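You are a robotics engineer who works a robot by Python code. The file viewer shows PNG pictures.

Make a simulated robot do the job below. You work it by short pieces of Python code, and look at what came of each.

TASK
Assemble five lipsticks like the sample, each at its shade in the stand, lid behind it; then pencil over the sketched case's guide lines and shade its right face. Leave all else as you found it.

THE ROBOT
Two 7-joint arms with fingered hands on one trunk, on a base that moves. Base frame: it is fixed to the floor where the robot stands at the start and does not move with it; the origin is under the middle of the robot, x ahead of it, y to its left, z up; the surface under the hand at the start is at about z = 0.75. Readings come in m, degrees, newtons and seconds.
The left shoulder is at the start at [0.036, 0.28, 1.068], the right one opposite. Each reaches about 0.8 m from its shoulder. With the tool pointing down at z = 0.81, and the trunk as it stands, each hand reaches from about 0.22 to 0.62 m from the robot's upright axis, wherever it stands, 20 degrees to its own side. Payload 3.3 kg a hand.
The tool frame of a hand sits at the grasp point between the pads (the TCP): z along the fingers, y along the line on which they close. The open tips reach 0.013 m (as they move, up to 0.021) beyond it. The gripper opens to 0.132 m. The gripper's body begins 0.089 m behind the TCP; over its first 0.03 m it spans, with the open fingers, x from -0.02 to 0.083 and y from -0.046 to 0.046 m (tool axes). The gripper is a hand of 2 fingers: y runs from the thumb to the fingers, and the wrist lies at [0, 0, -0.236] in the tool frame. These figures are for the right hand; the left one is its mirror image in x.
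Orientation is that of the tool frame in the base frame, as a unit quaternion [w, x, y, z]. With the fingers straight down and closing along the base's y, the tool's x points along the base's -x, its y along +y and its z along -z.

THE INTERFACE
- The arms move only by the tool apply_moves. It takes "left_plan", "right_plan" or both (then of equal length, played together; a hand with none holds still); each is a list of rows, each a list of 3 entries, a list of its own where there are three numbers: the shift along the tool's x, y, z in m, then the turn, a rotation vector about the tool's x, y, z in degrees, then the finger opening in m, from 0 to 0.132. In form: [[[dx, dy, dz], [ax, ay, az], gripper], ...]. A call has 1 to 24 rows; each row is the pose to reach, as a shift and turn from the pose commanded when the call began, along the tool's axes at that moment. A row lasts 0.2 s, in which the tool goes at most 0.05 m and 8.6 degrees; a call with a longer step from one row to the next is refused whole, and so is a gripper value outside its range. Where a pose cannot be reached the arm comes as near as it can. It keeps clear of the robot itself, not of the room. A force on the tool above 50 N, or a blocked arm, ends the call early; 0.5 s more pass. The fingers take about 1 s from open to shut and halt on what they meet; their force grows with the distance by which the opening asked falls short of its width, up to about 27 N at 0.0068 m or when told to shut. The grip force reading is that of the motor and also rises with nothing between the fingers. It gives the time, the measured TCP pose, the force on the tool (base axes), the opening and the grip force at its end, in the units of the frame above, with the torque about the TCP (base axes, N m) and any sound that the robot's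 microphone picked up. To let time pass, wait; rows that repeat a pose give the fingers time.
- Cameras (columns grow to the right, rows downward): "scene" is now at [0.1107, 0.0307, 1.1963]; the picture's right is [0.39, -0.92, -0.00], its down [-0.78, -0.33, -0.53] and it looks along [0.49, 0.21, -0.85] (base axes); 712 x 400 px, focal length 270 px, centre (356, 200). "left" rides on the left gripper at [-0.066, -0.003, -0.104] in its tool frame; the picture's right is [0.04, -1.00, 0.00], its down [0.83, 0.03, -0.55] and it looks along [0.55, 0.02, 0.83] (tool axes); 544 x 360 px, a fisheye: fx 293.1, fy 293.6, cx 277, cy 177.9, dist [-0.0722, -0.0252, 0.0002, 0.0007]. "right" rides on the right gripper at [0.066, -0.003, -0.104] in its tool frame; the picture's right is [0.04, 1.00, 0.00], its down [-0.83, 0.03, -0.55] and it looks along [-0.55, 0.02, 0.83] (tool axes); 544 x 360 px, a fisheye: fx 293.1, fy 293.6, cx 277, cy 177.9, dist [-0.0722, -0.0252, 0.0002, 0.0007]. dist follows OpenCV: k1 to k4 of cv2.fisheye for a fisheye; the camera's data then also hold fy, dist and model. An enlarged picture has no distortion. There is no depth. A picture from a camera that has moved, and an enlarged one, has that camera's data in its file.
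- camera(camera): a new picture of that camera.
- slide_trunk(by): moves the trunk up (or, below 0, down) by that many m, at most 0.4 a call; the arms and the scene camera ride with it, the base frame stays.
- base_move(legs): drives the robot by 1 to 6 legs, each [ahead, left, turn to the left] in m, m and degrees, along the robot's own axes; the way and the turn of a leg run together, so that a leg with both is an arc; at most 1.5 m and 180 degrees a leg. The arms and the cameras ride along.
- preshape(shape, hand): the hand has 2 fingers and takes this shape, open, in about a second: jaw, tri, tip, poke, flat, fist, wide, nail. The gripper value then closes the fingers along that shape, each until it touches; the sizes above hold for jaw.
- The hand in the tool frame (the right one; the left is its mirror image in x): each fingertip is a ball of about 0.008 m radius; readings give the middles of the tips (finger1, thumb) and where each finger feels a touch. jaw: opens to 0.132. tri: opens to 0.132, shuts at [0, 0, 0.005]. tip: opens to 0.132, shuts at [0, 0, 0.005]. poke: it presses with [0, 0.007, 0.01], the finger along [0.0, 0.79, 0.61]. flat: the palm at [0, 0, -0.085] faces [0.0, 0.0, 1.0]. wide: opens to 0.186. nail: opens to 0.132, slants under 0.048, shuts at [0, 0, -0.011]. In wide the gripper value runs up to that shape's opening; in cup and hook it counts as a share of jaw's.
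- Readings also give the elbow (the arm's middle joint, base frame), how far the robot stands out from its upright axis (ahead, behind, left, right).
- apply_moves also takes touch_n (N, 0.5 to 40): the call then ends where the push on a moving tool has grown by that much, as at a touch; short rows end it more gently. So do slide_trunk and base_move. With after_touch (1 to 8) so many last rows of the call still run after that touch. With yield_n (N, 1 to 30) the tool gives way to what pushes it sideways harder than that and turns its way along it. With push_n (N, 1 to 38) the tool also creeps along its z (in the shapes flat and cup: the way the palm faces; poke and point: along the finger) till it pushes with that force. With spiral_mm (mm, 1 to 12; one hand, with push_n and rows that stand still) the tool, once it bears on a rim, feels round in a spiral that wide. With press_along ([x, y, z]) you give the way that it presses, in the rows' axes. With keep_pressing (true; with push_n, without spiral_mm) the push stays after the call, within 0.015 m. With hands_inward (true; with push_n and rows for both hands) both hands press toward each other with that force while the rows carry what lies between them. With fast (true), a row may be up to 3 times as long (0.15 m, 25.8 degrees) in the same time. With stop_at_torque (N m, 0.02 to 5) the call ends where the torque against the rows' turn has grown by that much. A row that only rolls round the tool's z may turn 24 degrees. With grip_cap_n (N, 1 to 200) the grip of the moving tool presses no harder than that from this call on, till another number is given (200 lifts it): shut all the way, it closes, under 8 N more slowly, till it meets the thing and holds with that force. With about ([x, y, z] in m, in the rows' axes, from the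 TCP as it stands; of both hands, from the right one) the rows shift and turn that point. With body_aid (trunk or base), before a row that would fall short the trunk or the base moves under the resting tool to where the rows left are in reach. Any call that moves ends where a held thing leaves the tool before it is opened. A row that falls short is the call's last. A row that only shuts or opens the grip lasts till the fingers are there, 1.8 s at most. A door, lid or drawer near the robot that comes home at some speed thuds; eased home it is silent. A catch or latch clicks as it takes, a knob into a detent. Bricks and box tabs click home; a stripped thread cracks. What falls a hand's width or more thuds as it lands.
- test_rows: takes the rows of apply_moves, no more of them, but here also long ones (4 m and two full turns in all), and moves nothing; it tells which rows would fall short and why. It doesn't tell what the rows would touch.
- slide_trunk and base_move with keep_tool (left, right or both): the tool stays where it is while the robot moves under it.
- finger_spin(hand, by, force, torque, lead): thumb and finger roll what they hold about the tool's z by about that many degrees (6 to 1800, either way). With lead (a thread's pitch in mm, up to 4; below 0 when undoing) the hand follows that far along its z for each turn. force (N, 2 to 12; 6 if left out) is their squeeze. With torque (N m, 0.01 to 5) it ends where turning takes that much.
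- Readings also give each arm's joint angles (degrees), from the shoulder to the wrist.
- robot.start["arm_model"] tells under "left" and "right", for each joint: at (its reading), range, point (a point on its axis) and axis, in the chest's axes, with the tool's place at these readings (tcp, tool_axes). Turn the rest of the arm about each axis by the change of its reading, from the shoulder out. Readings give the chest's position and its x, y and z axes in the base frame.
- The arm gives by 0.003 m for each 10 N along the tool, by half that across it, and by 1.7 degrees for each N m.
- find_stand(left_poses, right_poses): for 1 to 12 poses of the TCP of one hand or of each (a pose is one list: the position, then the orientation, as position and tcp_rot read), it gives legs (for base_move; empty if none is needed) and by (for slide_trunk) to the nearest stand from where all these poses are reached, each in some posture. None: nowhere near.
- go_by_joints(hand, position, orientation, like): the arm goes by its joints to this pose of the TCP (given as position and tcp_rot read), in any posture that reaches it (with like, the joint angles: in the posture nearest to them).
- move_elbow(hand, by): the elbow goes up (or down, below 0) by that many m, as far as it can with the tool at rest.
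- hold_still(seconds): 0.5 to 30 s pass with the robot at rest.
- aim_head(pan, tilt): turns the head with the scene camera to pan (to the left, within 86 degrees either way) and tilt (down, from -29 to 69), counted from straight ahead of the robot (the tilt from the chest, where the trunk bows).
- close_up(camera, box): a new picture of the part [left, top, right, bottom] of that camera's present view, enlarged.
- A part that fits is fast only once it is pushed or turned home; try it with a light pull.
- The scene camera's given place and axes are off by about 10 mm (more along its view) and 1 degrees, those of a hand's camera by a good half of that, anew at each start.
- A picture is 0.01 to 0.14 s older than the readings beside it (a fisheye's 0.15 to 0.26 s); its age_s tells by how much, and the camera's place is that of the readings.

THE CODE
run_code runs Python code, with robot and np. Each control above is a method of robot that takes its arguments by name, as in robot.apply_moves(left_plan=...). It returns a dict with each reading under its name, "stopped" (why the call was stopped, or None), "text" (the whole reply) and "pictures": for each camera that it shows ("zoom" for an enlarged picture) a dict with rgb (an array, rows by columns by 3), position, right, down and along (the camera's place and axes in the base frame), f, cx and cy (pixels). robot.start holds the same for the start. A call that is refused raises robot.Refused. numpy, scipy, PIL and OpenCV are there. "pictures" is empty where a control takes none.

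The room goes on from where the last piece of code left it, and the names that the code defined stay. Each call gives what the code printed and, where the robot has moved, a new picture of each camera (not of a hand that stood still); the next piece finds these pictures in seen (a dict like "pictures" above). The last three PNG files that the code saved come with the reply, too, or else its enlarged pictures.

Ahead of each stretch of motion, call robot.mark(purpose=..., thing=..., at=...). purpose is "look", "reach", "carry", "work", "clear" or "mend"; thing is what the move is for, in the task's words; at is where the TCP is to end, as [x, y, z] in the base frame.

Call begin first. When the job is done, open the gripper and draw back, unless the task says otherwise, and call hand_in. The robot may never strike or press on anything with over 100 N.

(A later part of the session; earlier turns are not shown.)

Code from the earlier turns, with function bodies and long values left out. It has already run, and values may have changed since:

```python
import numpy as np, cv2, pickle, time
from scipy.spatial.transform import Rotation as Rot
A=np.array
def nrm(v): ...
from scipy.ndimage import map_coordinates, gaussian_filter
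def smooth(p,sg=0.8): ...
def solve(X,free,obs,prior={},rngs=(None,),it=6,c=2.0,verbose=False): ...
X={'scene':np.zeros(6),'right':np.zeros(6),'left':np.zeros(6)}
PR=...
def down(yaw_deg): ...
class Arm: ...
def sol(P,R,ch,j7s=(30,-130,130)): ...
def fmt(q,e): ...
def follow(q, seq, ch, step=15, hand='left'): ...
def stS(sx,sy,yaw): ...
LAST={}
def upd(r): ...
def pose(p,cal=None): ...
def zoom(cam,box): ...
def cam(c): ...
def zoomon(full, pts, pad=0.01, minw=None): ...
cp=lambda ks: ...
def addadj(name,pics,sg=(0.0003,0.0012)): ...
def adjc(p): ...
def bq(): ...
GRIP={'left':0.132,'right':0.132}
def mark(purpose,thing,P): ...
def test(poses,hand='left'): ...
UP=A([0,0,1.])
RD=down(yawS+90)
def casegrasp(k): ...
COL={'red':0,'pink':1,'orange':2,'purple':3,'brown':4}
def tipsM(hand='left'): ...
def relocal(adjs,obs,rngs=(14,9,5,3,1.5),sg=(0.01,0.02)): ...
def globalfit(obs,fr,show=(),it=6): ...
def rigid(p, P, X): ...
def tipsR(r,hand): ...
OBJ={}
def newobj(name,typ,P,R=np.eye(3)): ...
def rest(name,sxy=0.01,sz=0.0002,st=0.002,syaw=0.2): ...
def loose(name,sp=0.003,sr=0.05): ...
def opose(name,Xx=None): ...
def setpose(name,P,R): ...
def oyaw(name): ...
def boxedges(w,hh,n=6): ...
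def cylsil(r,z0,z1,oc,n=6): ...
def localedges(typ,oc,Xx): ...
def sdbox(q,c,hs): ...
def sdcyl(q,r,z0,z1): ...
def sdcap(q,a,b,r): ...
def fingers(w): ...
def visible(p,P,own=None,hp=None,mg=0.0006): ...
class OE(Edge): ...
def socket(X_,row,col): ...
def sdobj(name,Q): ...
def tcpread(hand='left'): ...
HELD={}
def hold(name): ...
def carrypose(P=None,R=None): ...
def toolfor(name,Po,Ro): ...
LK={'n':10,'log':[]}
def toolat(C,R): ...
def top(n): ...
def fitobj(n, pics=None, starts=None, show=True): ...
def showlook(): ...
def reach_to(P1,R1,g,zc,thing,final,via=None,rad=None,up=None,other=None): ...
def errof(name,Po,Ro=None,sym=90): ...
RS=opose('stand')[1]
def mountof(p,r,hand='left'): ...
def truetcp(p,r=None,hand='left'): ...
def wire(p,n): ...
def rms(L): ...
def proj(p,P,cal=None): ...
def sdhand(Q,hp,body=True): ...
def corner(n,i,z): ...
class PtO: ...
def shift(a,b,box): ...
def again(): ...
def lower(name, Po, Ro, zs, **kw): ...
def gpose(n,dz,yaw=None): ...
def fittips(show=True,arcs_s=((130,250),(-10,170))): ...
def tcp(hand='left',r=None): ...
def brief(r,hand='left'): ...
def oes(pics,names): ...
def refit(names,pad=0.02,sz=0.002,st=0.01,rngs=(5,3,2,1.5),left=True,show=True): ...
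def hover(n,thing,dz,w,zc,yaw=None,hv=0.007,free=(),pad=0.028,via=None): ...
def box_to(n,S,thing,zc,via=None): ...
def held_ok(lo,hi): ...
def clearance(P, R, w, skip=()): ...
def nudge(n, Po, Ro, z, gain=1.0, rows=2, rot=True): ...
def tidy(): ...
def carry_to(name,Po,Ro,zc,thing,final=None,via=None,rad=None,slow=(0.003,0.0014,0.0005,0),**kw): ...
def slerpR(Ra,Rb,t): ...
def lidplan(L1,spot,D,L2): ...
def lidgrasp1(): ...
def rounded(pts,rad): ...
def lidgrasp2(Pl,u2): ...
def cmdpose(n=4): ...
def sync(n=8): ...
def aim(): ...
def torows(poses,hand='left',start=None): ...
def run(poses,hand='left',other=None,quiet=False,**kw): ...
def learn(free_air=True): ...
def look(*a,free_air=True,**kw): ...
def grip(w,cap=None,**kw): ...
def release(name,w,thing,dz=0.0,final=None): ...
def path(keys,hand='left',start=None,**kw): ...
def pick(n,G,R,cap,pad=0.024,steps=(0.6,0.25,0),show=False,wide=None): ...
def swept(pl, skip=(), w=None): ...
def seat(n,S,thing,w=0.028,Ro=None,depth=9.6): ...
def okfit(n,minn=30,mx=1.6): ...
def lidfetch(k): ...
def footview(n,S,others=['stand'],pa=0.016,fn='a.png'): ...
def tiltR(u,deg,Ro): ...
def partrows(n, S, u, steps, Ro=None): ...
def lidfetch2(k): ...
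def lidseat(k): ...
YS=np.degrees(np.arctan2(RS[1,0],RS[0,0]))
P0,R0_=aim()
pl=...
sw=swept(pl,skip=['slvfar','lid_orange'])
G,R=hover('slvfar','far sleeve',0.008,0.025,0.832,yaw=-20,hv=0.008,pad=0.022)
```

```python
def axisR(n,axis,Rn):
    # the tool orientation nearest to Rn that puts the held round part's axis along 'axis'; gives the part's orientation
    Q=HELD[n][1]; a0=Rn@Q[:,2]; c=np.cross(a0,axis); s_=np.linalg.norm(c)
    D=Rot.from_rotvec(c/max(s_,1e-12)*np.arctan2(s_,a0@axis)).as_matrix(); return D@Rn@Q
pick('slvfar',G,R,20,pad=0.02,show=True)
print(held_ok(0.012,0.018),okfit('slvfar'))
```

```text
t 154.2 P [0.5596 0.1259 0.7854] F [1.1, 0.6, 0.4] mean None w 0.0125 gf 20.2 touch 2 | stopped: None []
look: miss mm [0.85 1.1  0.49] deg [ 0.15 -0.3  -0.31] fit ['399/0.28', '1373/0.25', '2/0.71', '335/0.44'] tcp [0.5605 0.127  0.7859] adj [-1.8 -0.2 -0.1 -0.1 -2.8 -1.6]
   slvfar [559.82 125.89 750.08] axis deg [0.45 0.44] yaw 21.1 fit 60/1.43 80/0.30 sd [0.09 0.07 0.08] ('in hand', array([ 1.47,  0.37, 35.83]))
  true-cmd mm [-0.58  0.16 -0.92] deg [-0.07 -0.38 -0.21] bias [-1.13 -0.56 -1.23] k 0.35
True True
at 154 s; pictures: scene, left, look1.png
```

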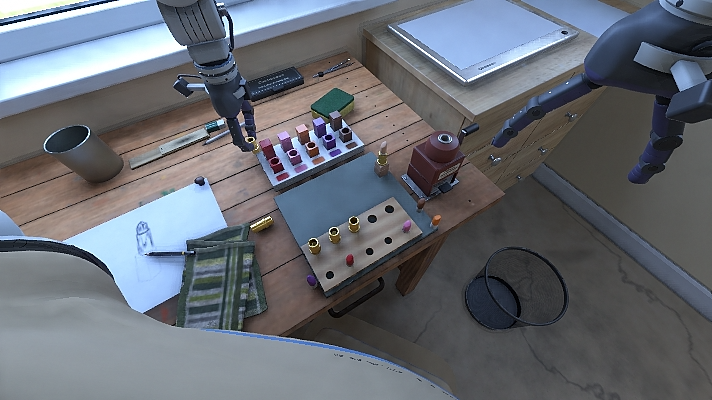

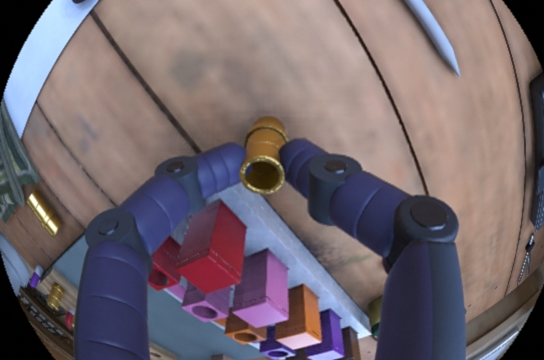

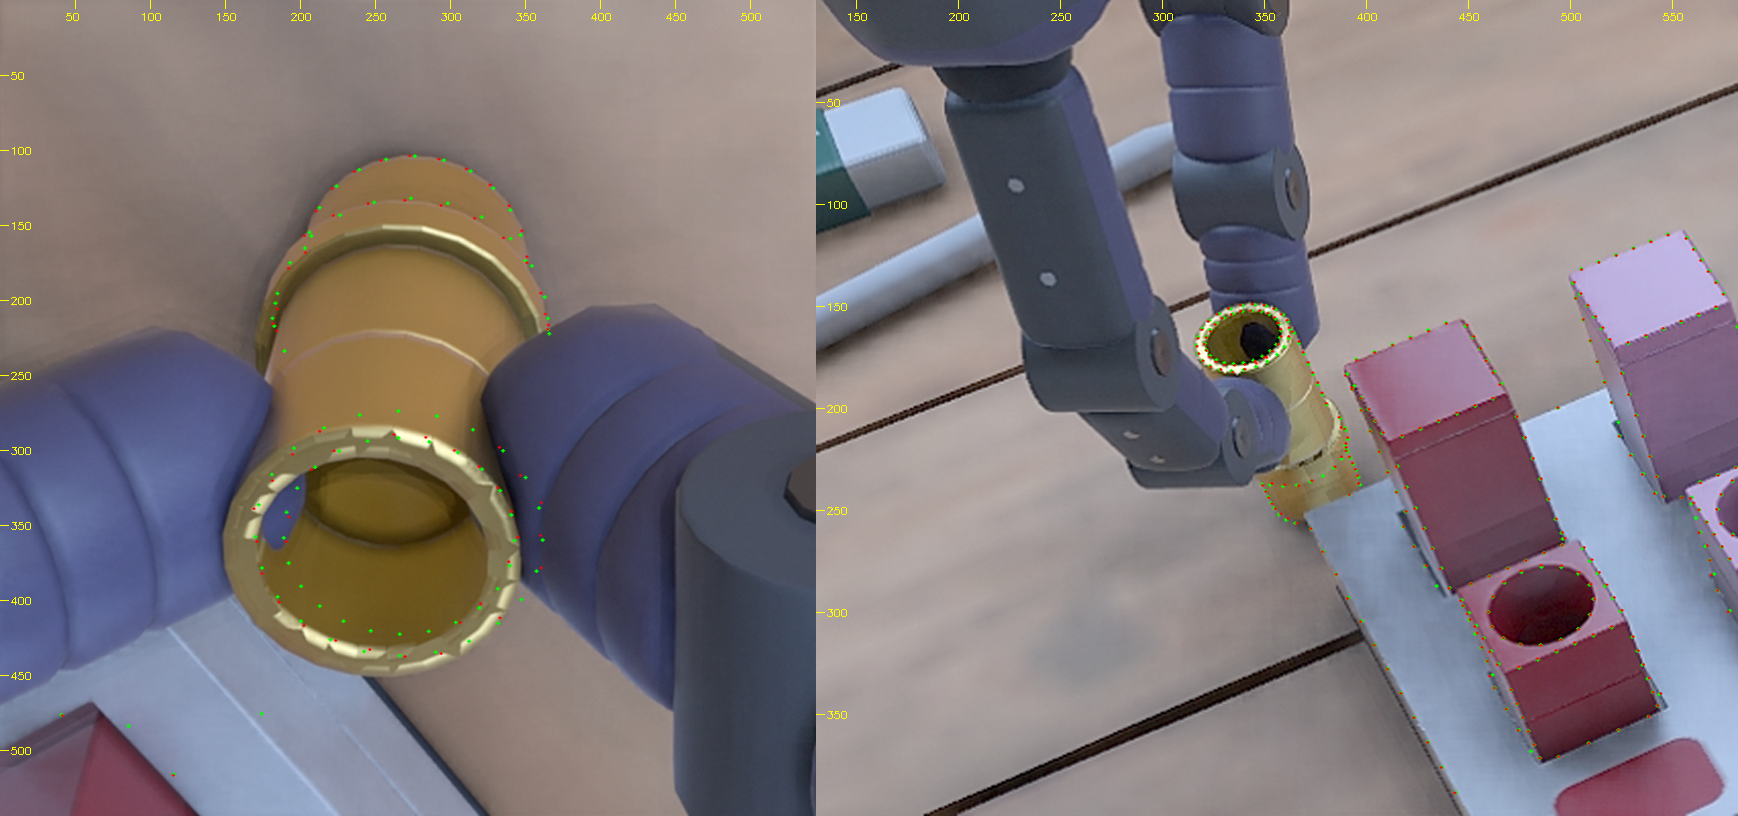

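```python
def gradscore(p,W,T,cap=0.03):
    # edge strength across the model's edges; W: (...,N,3)
    sm=smooth(p,0.8); sh=W.shape[:-1]; Wf=W.reshape(-1,3); Tf=np.broadcast_to(T,W.shape).reshape(-1,3)
    uv=proj(p,Wf); t=proj(p,Wf+Tf*1e-4)-uv; t/=np.linalg.norm(t,axis=1,keepdims=True); nn=np.stack([-t[:,1],t[:,0]],1); tg=t
    f=lambda q:np.stack([map_coordinates(sm[i],[q[:,1]-0.5,q[:,0]-0.5],order=1,mode='nearest') for i in range(3)],1)
    d=1.5 if p['cam']=='left' else 0.9
    g=np.linalg.norm(f(uv+d*nn)-f(uv-d*nn),axis=1)/np.sqrt(3)/2
    return np.minimum(g,cap).reshape(sh)/cap
def coarse(n,pics=None,span=0.0026,step=0.0002,verbose=True):
    pics=pics or [LK['tl'],LK['ts']]; P,R=opose(n); typ=OBJ[n]['typ']
    zs={'sleeve':(0.030,0.016,0.0385,0.004),'bullet':(0.0145,0.0142,0.021,0.006)}[typ]
    gx=np.arange(-span,span+1e-9,step); D=A([R[:,0]*a_+R[:,1]*b_ for a_ in gx for b_ in gx]); out=[]
    of=oes(pics,[n])
    for grp in (0,1):
        sc_=np.zeros(len(D))
        for o in of:
            W,T=o.edges(X); z=(W-P)@R[:,2]; m=z>zs[0] if grp==0 else z<zs[1]
            if m.sum(): sc_+=gradscore(o.p,W[m][None]+D[:,None],T[m]).sum(1)*(1 if o.p['cam']=='left' else 0.6)
        sc_=gaussian_filter(sc_.reshape(len(gx),-1),0.6).ravel()*(1-0.08*(np.linalg.norm(D,axis=1)/span)**2); out.append(D[sc_.argmax()])
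    ax=nrm(R[:,2]*(zs[2]-zs[3])+out[0]-out[1]); c=np.cross(R[:,2],ax); Q=Rot.from_rotvec(c).as_matrix()
    setpose(n,P+R[:,2]*zs[3]+out[1]-ax*zs[3],Q@R); loose(n,0.002,0.05)
    if verbose: print('  coarse top',(out[0]*1000).round(1),'foot',(out[1]*1000).round(1))
def fine(n,pics=None,show=True):
    pics=pics or [LK['tl'],LK['ts']]; k='o_'+n; of=oes(pics,[n])
    for rg in (2.5,2,1.5):
        for o in of: o.measure(X,rg*(1.6 if o.p['cam']=='left' else 0.6)+0.5)
        sd=solve(X,[k],of,PR,it=3)
    if n in HELD: hold(n)
    LK['obs']=[o for o in LK['obs'] if o.obj!=n]+of; Po,Ro=opose(n)
    print('  fine',n,(Po*1000).round(2),'axis deg',np.degrees(Ro[:2,2]).round(2),['%d/%d %.2f'%(o.ok.sum(),o.vis.sum(),np.median(np.abs(o.res(X)*o.sig)) if o.ok.any() else 0) for o in of],('in hand',(HELD[n][0]*1000).round(2)) if n in HELD else '')
    if show: showlook()
coarse('slvfar'); fine('slvfar')
```

```text
  coarse top [-1.8 -0.5  0. ] foot [-0.2 -0.1  0. ]
  fine slvfar [560.03 126.13 750.44] axis deg [-2.38 -0.1 ] ['71/80 1.43', '72/81 0.52'] ('in hand', array([ 1.17,  0.25, 35.47]))
at 154 s; pictures: look1.png
```

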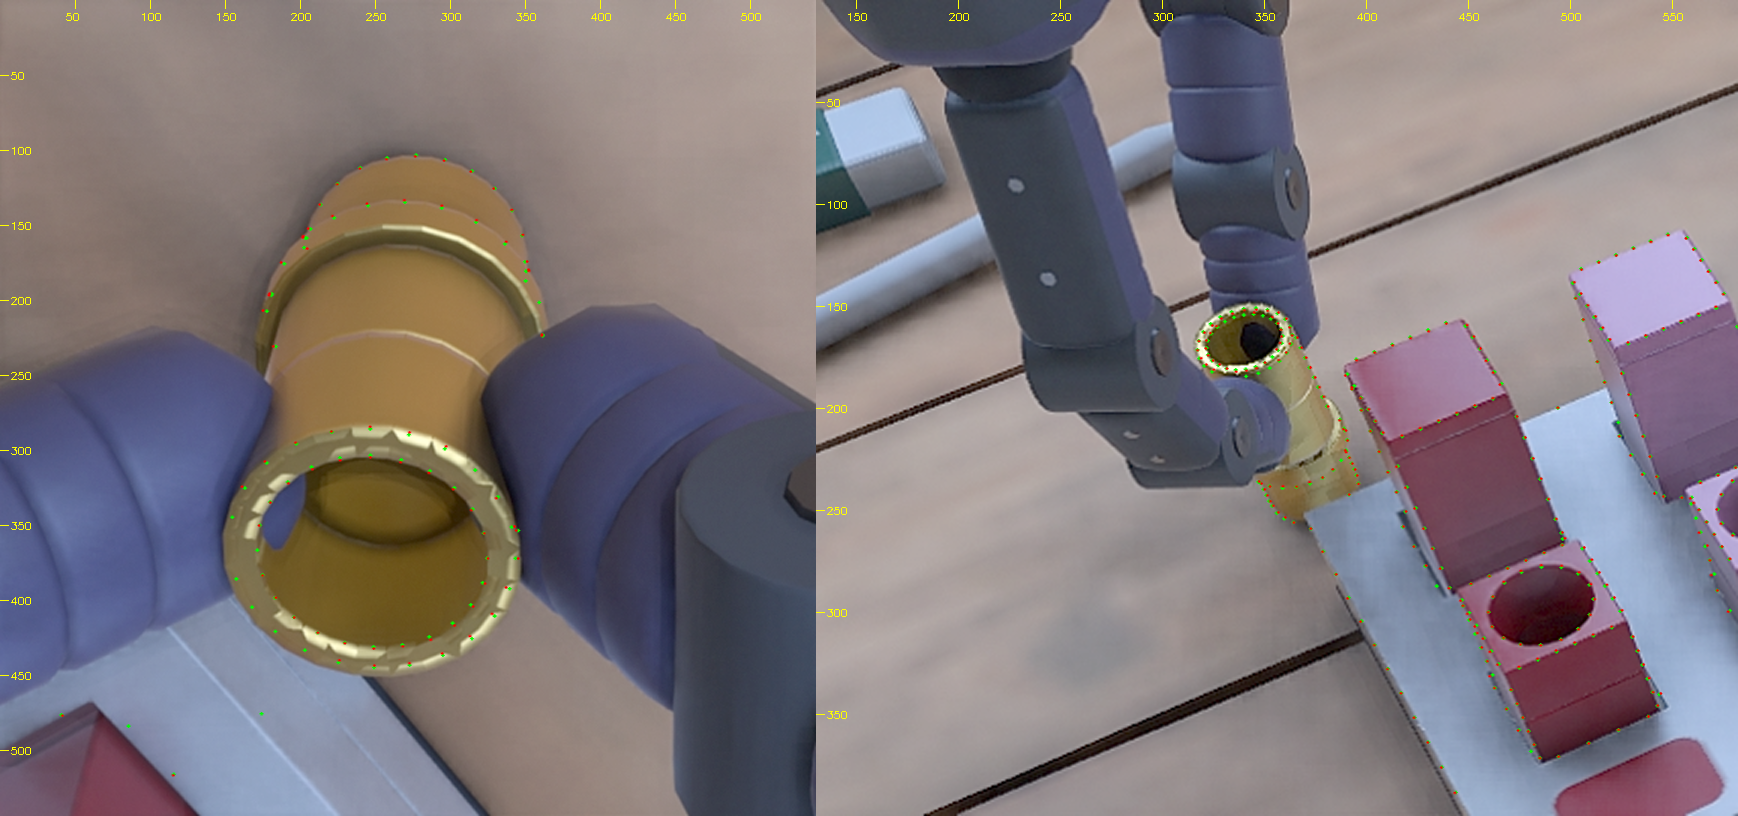

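```python
def coarse(n,pics=None,span=0.0026,step=0.0002,dzs=np.arange(-2,2.6,0.5)*1e-3,verbose=True):
    pics=pics or [LK['tl'],LK['ts']]; P,R=opose(n); typ=OBJ[n]['typ']
    zs={'sleeve':(0.030,0.016,0.0385,0.004),'bullet':(0.0145,0.0142,0.021,0.006)}[typ]
    gx=np.arange(-span,span+1e-9,step); D=A([R[:,0]*a_+R[:,1]*b_ for a_ in gx for b_ in gx]); of=oes(pics,[n]); E=[o.edges(X) for o in of]; res=[]
    for dz in dzs:
        out=[]; tot=0
        for grp in (0,1):
            sc_=np.zeros(len(D))
            for o,(W,T) in zip(of,E):
                z=(W-P)@R[:,2]; m=z>zs[0] if grp==0 else z<zs[1]
                if m.sum(): sc_+=gradscore(o.p,W[m][None]+D[:,None]+R[:,2]*dz,T[m]).sum(1)*(1 if o.p['cam']=='left' else 0.6)
            sc_=gaussian_filter(sc_.reshape(len(gx),-1),0.6).ravel()*(1-0.05*(np.linalg.norm(D,axis=1)/span)**2); out.append(D[sc_.argmax()]); tot+=sc_.max()
        res.append((tot,dz,out))
    tot,dz,out=max(res,key=lambda t:t[0])
    ax=nrm(R[:,2]*(zs[2]-zs[3])+out[0]-out[1]); c=np.cross(R[:,2],ax); Q=Rot.from_rotvec(c).as_matrix()
    setpose(n,P+R[:,2]*(zs[3]+dz)+out[1]-ax*zs[3],Q@R); loose(n,0.002,0.05)
    if verbose: print('  coarse dz %.1f'%(dz*1000),'top',(out[0]*1000).round(1),'foot',(out[1]*1000).round(1),[round(t[0],1) for t in res])
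coarse('slvfar'); fine('slvfar')
```

```text
coarse dz 0.5 top [0. 0. 0.] foot [0.1 0.3 0. ] [np.float64(78.7), np.float64(84.2), np.float64(89.5), np.float64(92.8), np.float64(97.5), np.float64(100.3), np.float64(97.9), np.float64(93.5), np.float64(88.5), np.float64(85.9)]
  fine slvfar [560.1  126.33 751.12] axis deg [-2.3  -0.25] ['71/82 1.40', '80/82 0.56'] ('in hand', array([ 0.95,  0.25, 34.79]))
at 154 s; pictures: look1.png
```

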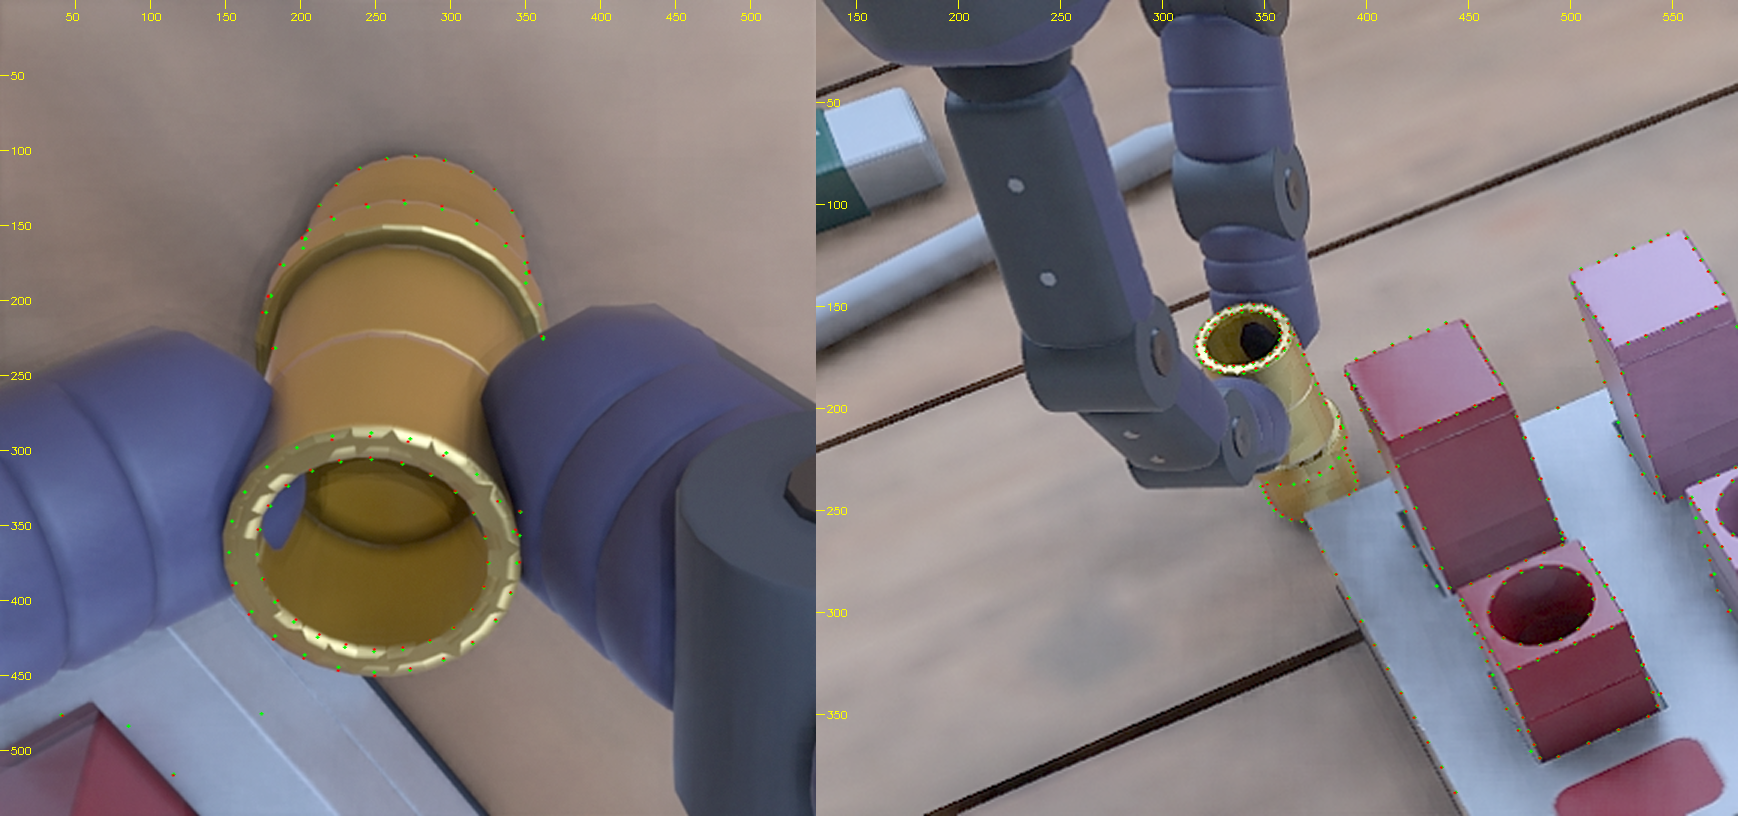

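```python
UY=RS[:,1].copy()
def slv_over(n,k,zc,via=None,Rn=None,u=None,thing=None):
    u=UY if u is None else u
    M=top('case_'+k); Ro=axisR(n,UP,RD if Rn is None else Rn); Pp=M-u*0.0022+UP*0.005; Rp=tiltR(u,12,Ro)
    carry_to(n,Pp,Rp,zc,thing or 'sleeve into the %s case'%k,final=M-UP*0.0116,via=via)
    look([top(n),M],pad=0.02,show=False,rngs=(2.5,2,1.5,1.5)); coarse(n,dzs=np.arange(-1,1.1,0.5)*1e-3,span=0.0016); fine(n); errof(n,Pp)
    return M
M=slv_over('slvfar','pink',0.852)
```

```text
t 157.2 P [0.4859 0.0589 0.8301] F [0.6, 0.2, 0.8] mean None w 0.0124 gf 20.4 touch 2 | stopped: None []
look: miss mm [0.12 0.12 0.18] deg [ 0.07 -0.04  0.02] fit ['569/0.35', '1308/0.26', '91/1.00', '523/0.32'] tcp [0.486  0.059  0.8303] adj [-1.9 -1.1 -1.3  2.4 -2.5 -2.9]
   slvfar [486.09  50.41 796.66] axis deg [-1.99 12.06] yaw 50.3 fit 80/0.87 23/0.35 sd [0.07 0.07 0.11] ('in hand', array([ 0.88,  0.32, 34.74]))
  true-cmd mm [-1.   -0.43 -1.05] deg [-0.05 -0.33 -0.09] bias [-1.06 -0.49 -1.14] k 0.51
  coarse dz 0.0 top [-0.  0. -0.] foot [ 0.1  0.2 -0. ] [np.float64(78.0), np.float64(81.2), np.float64(83.0), np.float64(82.7), np.float64(78.9)]
  fine slvfar [486.07  50.41 796.66] axis deg [-1.96 12.07] ['80/82 0.89', '24/25 0.33'] ('in hand', array([ 0.88,  0.34, 34.75]))
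  to go (stand axes) mm [-0.09 -0.21 -0.2 ] tilt [-1.96 12.07]
at 158 s; pictures: scene, left, look2.png
```

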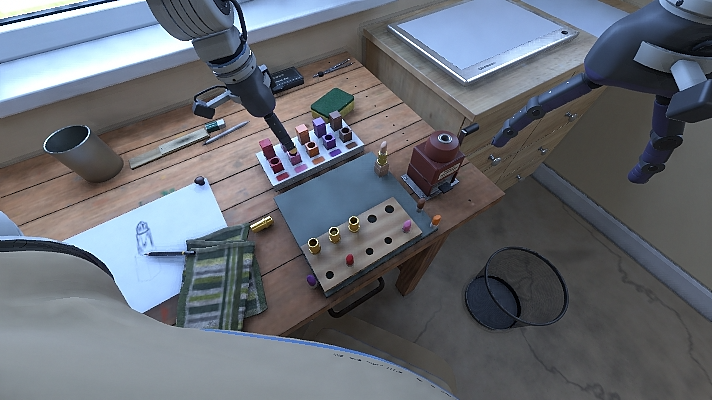

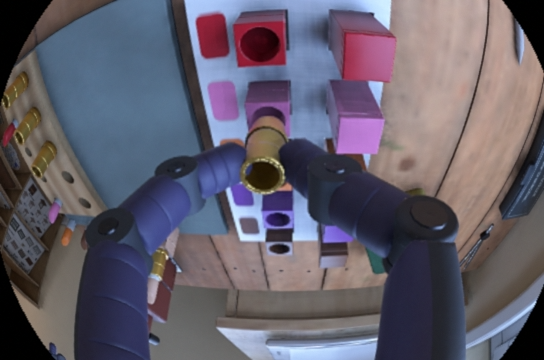

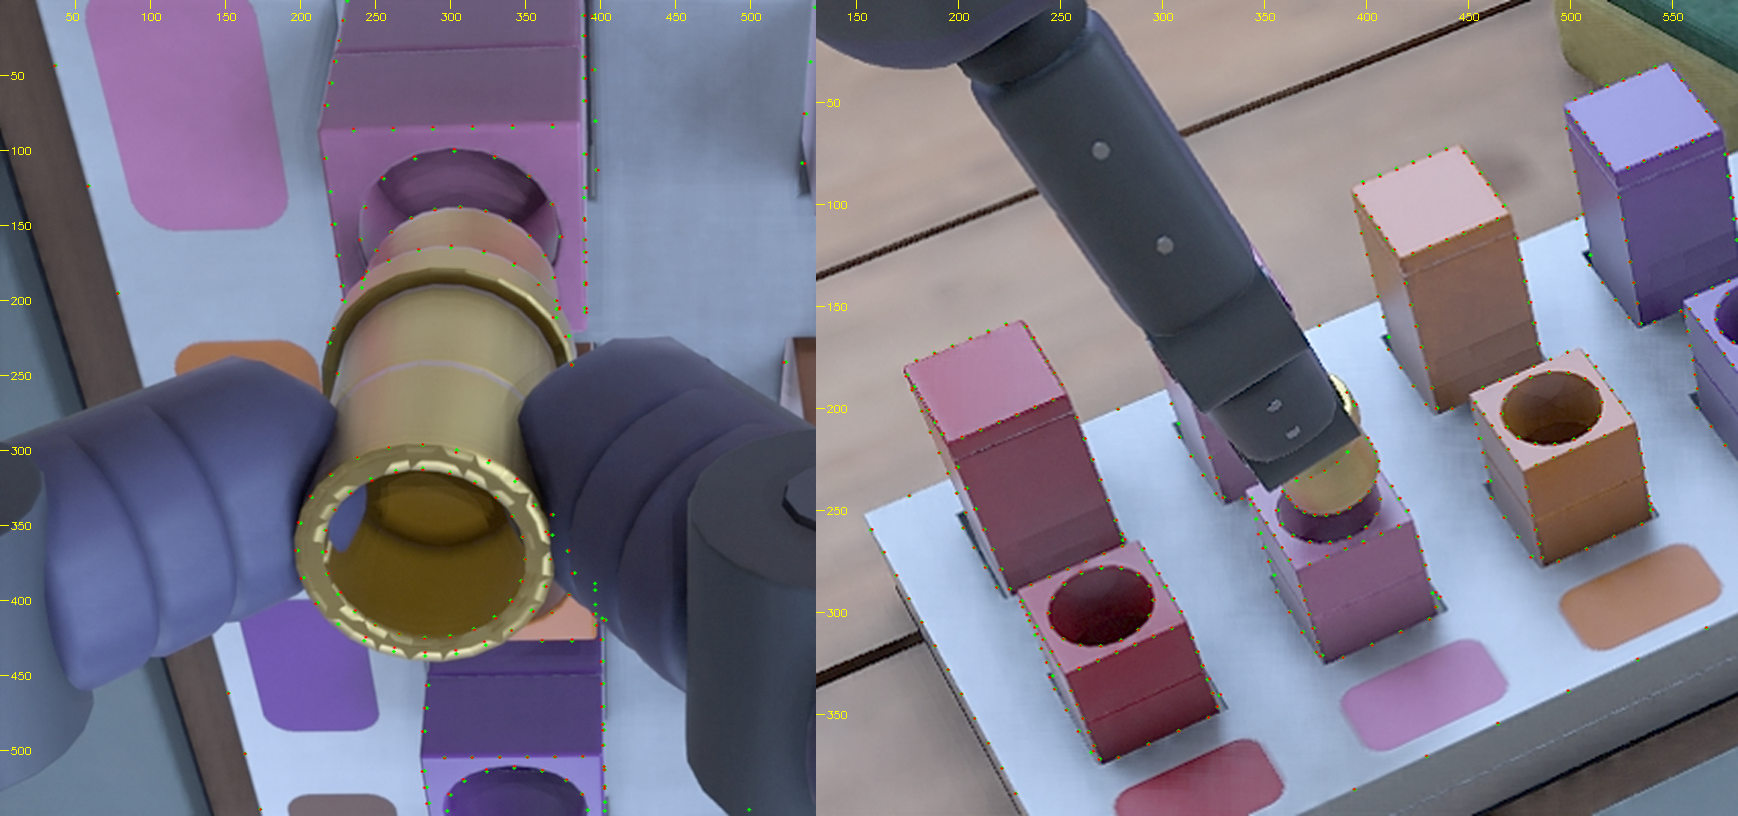

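```python
SLV_IN=[(-2.1,3.0,12),(-1.9,1.3,12),(-1.0,0.6,12),(0.2,0.1,12),(0.8,-0.6,11.5),(0.6,-1.8,10),(0.3,-3.2,7),(0.1,-5.2,4),(0,-7.5,1.5),(0,-9.6,0),(0,-11.0,0)]
def upright(n,u,deg=12):
    Rt_=aim()[1]; return axisR(n,UP,tiltR(u,-deg,Rt_))
n='slvfar'; Ro=upright(n,UY); M=top('case_pink')
r=run(partrows(n,M,UY,SLV_IN,Ro),touch_n=5); carrypose(); print((opose(n)[0]-M)*1000); print(r['text'])
look([top(n),M],free=['case_pink'],pad=0.02,show=False,rngs=(2.5,2,1.5,1.5),free_air=False); coarse(n,dzs=np.arange(-1,1.1,0.5)*1e-3,span=0.0016); fine(n); print((opose(n)[0]-top('case_pink'))*1000)
```

```text
t 160.5 P [0.4868 0.0536 0.8188] F [-0.6, 0.1, -0.6] mean None w 0.0124 gf 20.0 touch 2 | stopped: stopped in row 11 (left hand): the force on the tool changed by as much as was asked; the commanded pose now lies on the row's line, as far along as the tool got []
[-0.0056 -0.0715 -7.3597]
time: 160.5
left_position: [0.4874, 0.0527, 0.82]
left_tcp_rot: [0.016, 0.764, -0.645, -0.008]
left_contact_force: [-0.6, 0.1, -0.6]
left_ft_torque: [0.0, -0.02, 0.0]
left_gripper_width: 0.0124
left_gripper_force: 20.0
left_shape: jaw
left_fingertips: [[0.0, 0.0142, 0.0034], [-0.0006, -0.0123, 0.0043]]
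left_touch: [[0.0002, 0.0088, 0.0052], [0.0, -0.0058, 0.0053]]
left_joint angles: [124.9, 39.8, -120.4, 105.5, -72.7, 20.6, 26.5]
left_elbow: [0.479, 0.2613, 1.1691]
right_position: [0.2009, -0.2349, 0.9588]
right_tcp_rot: [-0.002, 0.375, 0.927, -0.002]
right_contact_force: [0.2, -0.2, -0.3]
right_ft_torque: [-0.01, 0.02, 0.03]
right_gripper_width: 0.1319
right_gripper_force: 0.0
right_shape: jaw
right_fingertips: [[-0.0003, 0.0746, 0.0048], [-0.0002, -0.0739, 0.0053]]
right_joint angles: [135.7, 4.4, -105.6, 83.5, -84.0, 41.8, 75.6]
right_elbow: [-0.0128, -0.2652, 1.2473]
left joints allow a turn about the tool's z of: [200.0, -140.0]
trunk travel left (down, up): [-0.342, 0.419]
robot x, y, heading: [-0.0102, 0.1121, -44.0]
stands out: [0.453, 0.287, 0.522, 0.34]
chest position: [0.0049, 0.1, 1.0593]
chest axes: [[0.7159, -0.693, -0.0851], [0.6954, 0.7186, -0.0011], [0.0619, -0.0584, 0.9964]]
head pan, tilt: [22.7, 57.5]
stopped in row 11 (left hand): the force on the tool changed by as much as was asked; the commanded pose now lies on the row's line, as far along as the tool got
look: miss mm [-0.11 -0.42  0.46] deg [-0.14 -0.06 -0.03] fit ['618/0.32', '1268/0.25', '42/0.56', '492/0.32'] tcp [0.4867 0.0532 0.8193] adj [-1.8 -0.5  0.7  1.1 -1.5 -3. ]
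   case_pink [485.85  52.04 759.51] axis deg [0.01 0.08] yaw 10.5 fit 28/0.78 36/0.38 sd [0.06 0.06 0.08] 
   slvfar [485.25  52.31 784.73] axis deg [ 0.59 -0.66] yaw 51.0 fit 65/0.83 30/0.22 sd [0.09 0.1  0.1 ] ('in hand', array([ 0.31,  0.56, 34.58]))
  true-cmd mm [-1.17 -0.92 -0.68] deg [-0.21 -0.37 -0.13] bias [-1.06 -0.49 -1.14] k 0.00
  coarse dz 0.0 top [-0.  0.  0.] foot [0.1 0.2 0. ] [np.float64(69.3), np.float64(73.3), np.float64(73.9), np.float64(72.3), np.float64(69.8)]
  fine slvfar [485.24  52.31 784.73] axis deg [ 0.61 -0.68] ['65/67 0.85', '28/31 0.20'] ('in hand', array([ 0.3 ,  0.57, 34.58]))
[-0.6171  0.2247 -6.48  ]
at 161 s; pictures: scene, left, look0.png
```

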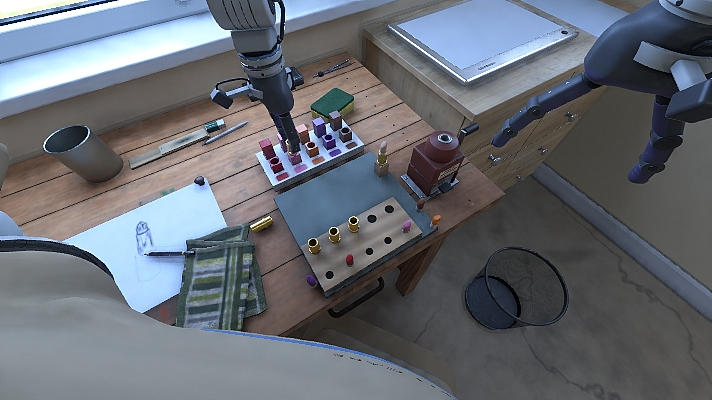

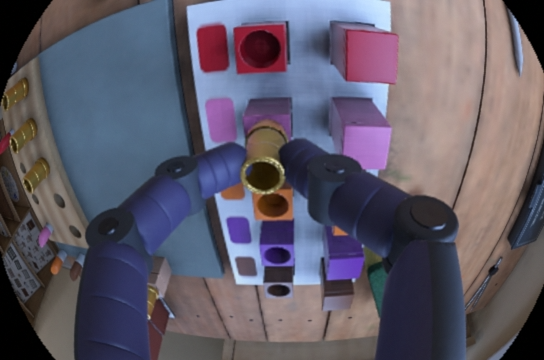

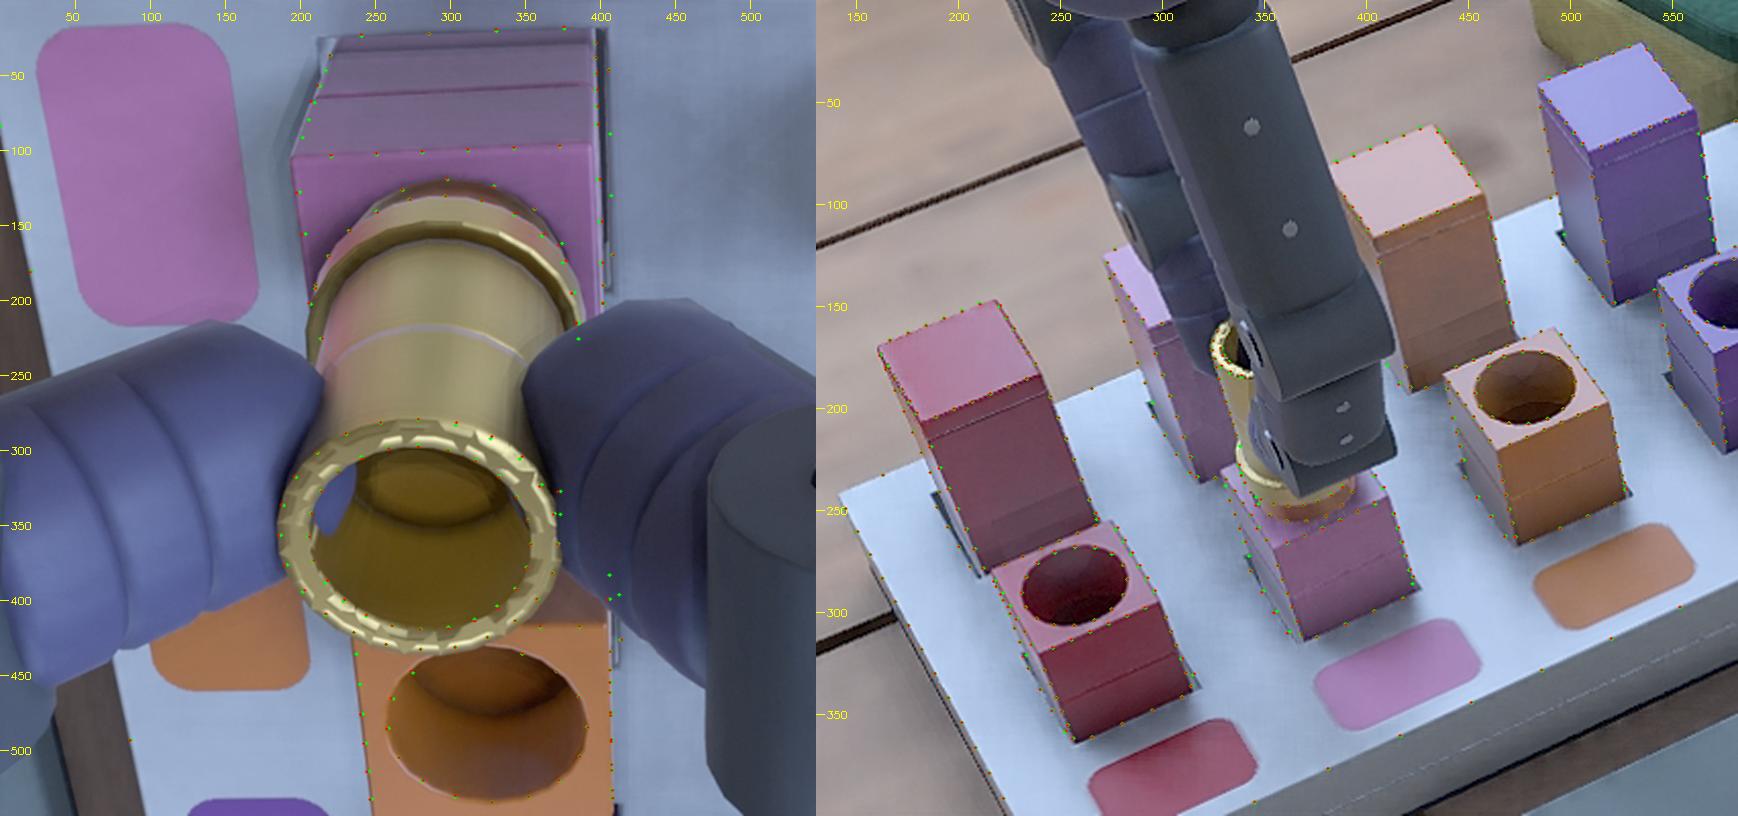

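```python
P0,R0_=aim(); mark('work','press the sleeve home in the pink case',P0-UP*0.005)
r=run([(P0,R0_,GRIP['left'])]*7,push_n=15); print((aim()[0]-P0)*1000)
print([l_ for l_ in r['text'].split('\n') if not any(l_.startswith(k) for k in('right_','chest','head','stands','robot x','trunk','left_joint','left_elbow'))])
Pn,Rn=opose(n); 
print(LAST['left_position'])
```

```text
t 162.6 P [0.4861 0.0537 0.8065] F [1.4, 1.1, 14.1] mean [0.7, 0.74, 9.85] w 0.0128 gf 19.9 touch 2 | stopped: None ['heard: snap']
[ -0.7126   0.0448 -12.2919]
['time: 162.6', 'left_position: [0.4883, 0.0528, 0.8145]', 'left_tcp_rot: [0.017, 0.765, -0.644, -0.006]', 'left_contact_force: [1.4, 1.1, 14.1]', 'left_mean force: [0.7, 0.74, 9.85]', 'left_ft_torque: [-0.01, -0.02, 0.0]', 'left_gripper_width: 0.0128', 'left_gripper_force: 19.9', 'left_shape: jaw', 'left_fingertips: [[0.0, 0.0142, 0.0034], [-0.0004, -0.0114, 0.0035]]', 'left_touch: [[0.0007, 0.0085, 0.0042], [0.0003, -0.0068, 0.0053]]', "left joints allow a turn about the tool's z of: [200.0, -140.0]", 'heard: snap']
[0.4883, 0.0528, 0.8145]
at 163 s; pictures: scene, left
```

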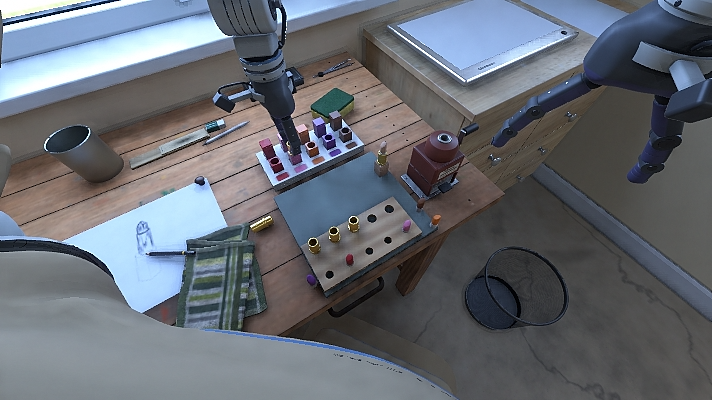

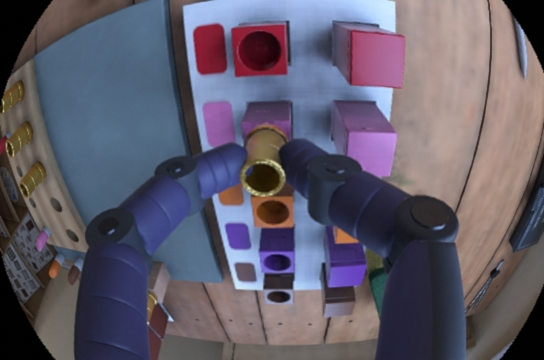

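```python
loose('case_pink',0.001,0.03)
look([top(n),M],free=['case_pink'],pad=0.02,show=False,rngs=(3,2,1.5,1.5),free_air=False,wait=False); coarse(n,dzs=np.arange(-2,2.1,0.5)*1e-3,span=0.0016); fine(n); print((opose(n)[0]-top('case_pink'))*1000, 'sample',(opose('slv_s')[0]-top('case_s'))*1000)
```

```text
look: miss mm [ 0.22 -0.75  6.54] deg [-0.27 -0.23  0.01] fit ['610/0.32', '1266/0.26', '56/0.47', '493/0.31'] tcp [0.4863 0.0529 0.8131] adj [-1.9 -1.6 -1.   0.8 -2.3 -2.2]
   case_pink [485.59  51.45 759.72] axis deg [0.57 0.23] yaw 10.4 fit 24/0.76 30/0.35 sd [0.13 0.12 0.13] 
   slvfar [485.27  51.36 779.65] axis deg [0.13 0.39] yaw 51.0 fit 56/0.92 23/0.32 sd [0.11 0.11 0.12] ('in hand', array([ 0.95,  0.4 , 33.45]))
  true-cmd mm [-0.85 -1.24  5.4 ] deg [-0.34 -0.54 -0.09] bias [-1.06 -0.49 -1.14] k 0.00
  coarse dz 0.0 top [ 0.  -0.3  0. ] foot [-0.1 -0.2  0. ] [np.float64(61.3), np.float64(63.3), np.float64(66.8), np.float64(68.3), np.float64(70.4), np.float64(70.1), np.float64(69.0), np.float64(65.7), np.float64(63.3)]
  fine slvfar [485.34  51.5  779.83] axis deg [-0.02 -0.  ] ['63/66 0.63', '23/23 0.42'] ('in hand', array([ 0.82,  0.31, 33.27]))
[ -0.5644  -0.0752 -11.5845] sample [ -0.0713  -0.1337 -11.7051]
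at 163 s; pictures: look1.png
```

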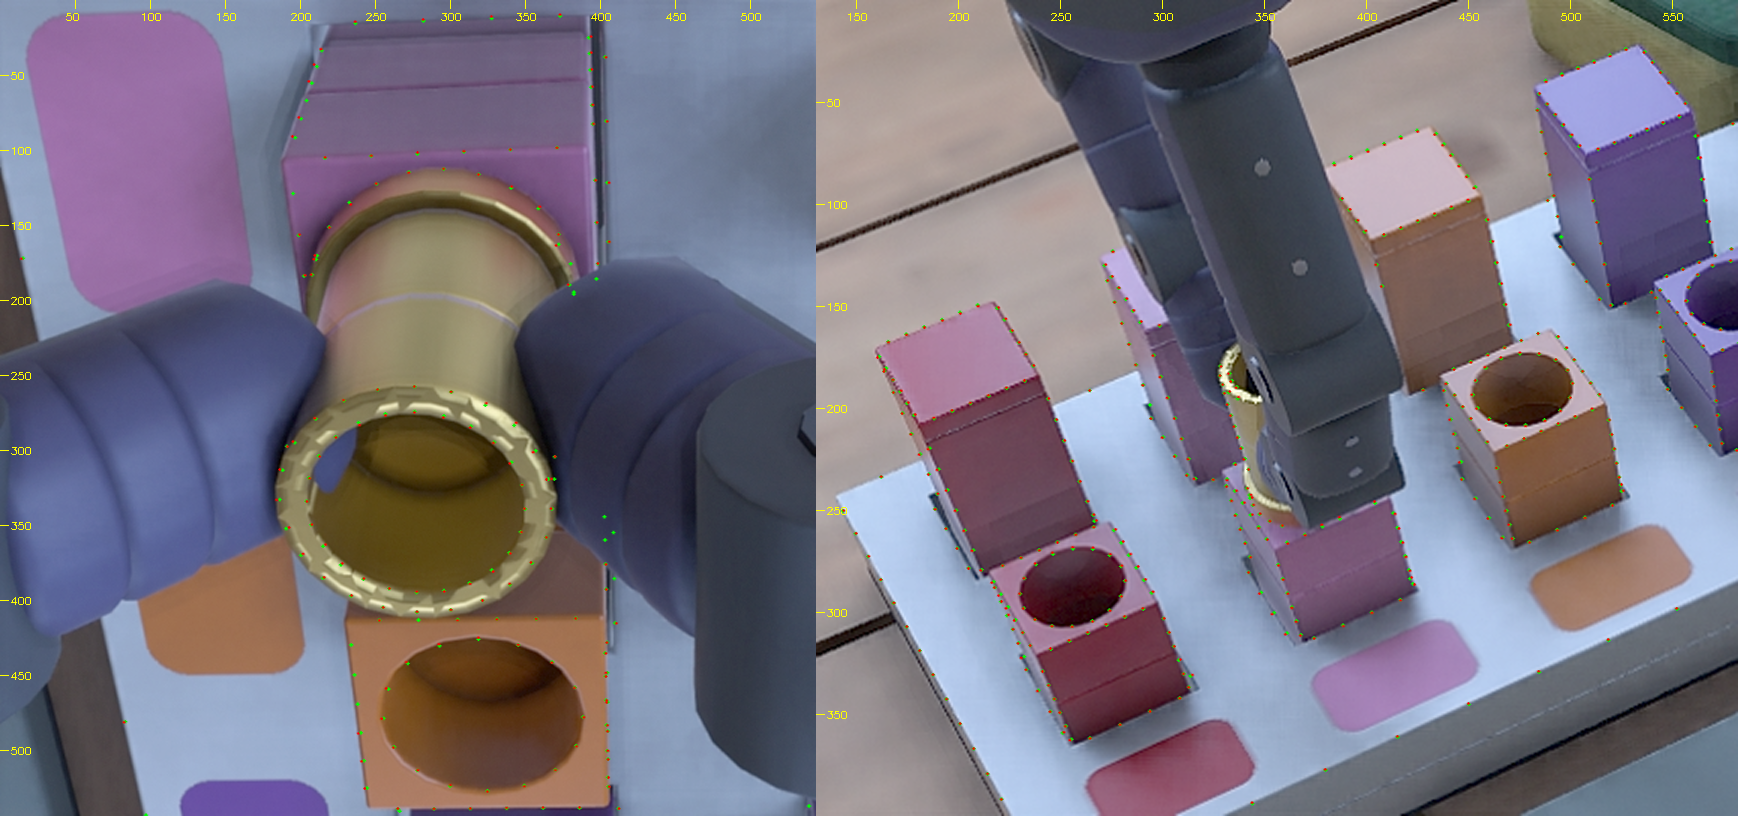

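```python
P0,R0_=aim(); Pt0=tcp()[0]; mark('work','light pull on the sleeve in the pink case',Pt0+UP*0.003)
g=GRIP['left']; r=run([(P0+UP*z,R0_,g) for z in (0.004,0.008,0.0098)])
Pc,Rc=opose('case_pink'); setpose('case_pink',Pc+UP*0.001,Rc); loose('case_pink',0.002,0.03); HELD[n]=(HELD[n][0]+A([0,0,0.0008]),HELD[n][1])
look([top(n),opose('case_pink')[0]],free=['case_pink'],pad=0.02,rngs=(5,3,2,1.5),free_air=True); print((opose(n)[0]-top('case_pink'))*1000)
```

```text
t 163.6 P [0.4861 0.0537 0.8163] F [0.1, -0.9, -0.7] mean None w 0.0124 gf 20.0 touch 2 | stopped: None []
look: miss mm [ 0.03 -0.6   0.68] deg [-0.14 -0.07 -0.01] fit ['619/0.32', '1265/0.24', '36/0.70', '477/0.29'] tcp [0.4861 0.0531 0.817 ] adj [-1.8 -0.8 -0.4  0.3 -3.9 -2.1]
   case_pink [485.2   51.69 762.61] axis deg [0.19 0.29] yaw 10.6 fit 29/1.39 34/0.31 sd [0.09 0.09 0.12] 
   slvfar [484.74  51.77 782.68] axis deg [0.75 0.12] yaw 50.3 fit 65/0.74 29/0.38 sd [0.1  0.11 0.11] ('in hand', array([ 0.72,  0.59, 34.36]))
  true-cmd mm [-1.03 -1.1  -0.46] deg [-0.21 -0.39 -0.11] bias [-1.05 -0.72 -0.88] k 0.38
[ -0.5661  -0.0904 -11.6227]
at 164 s; pictures: scene, left, look2.png
```

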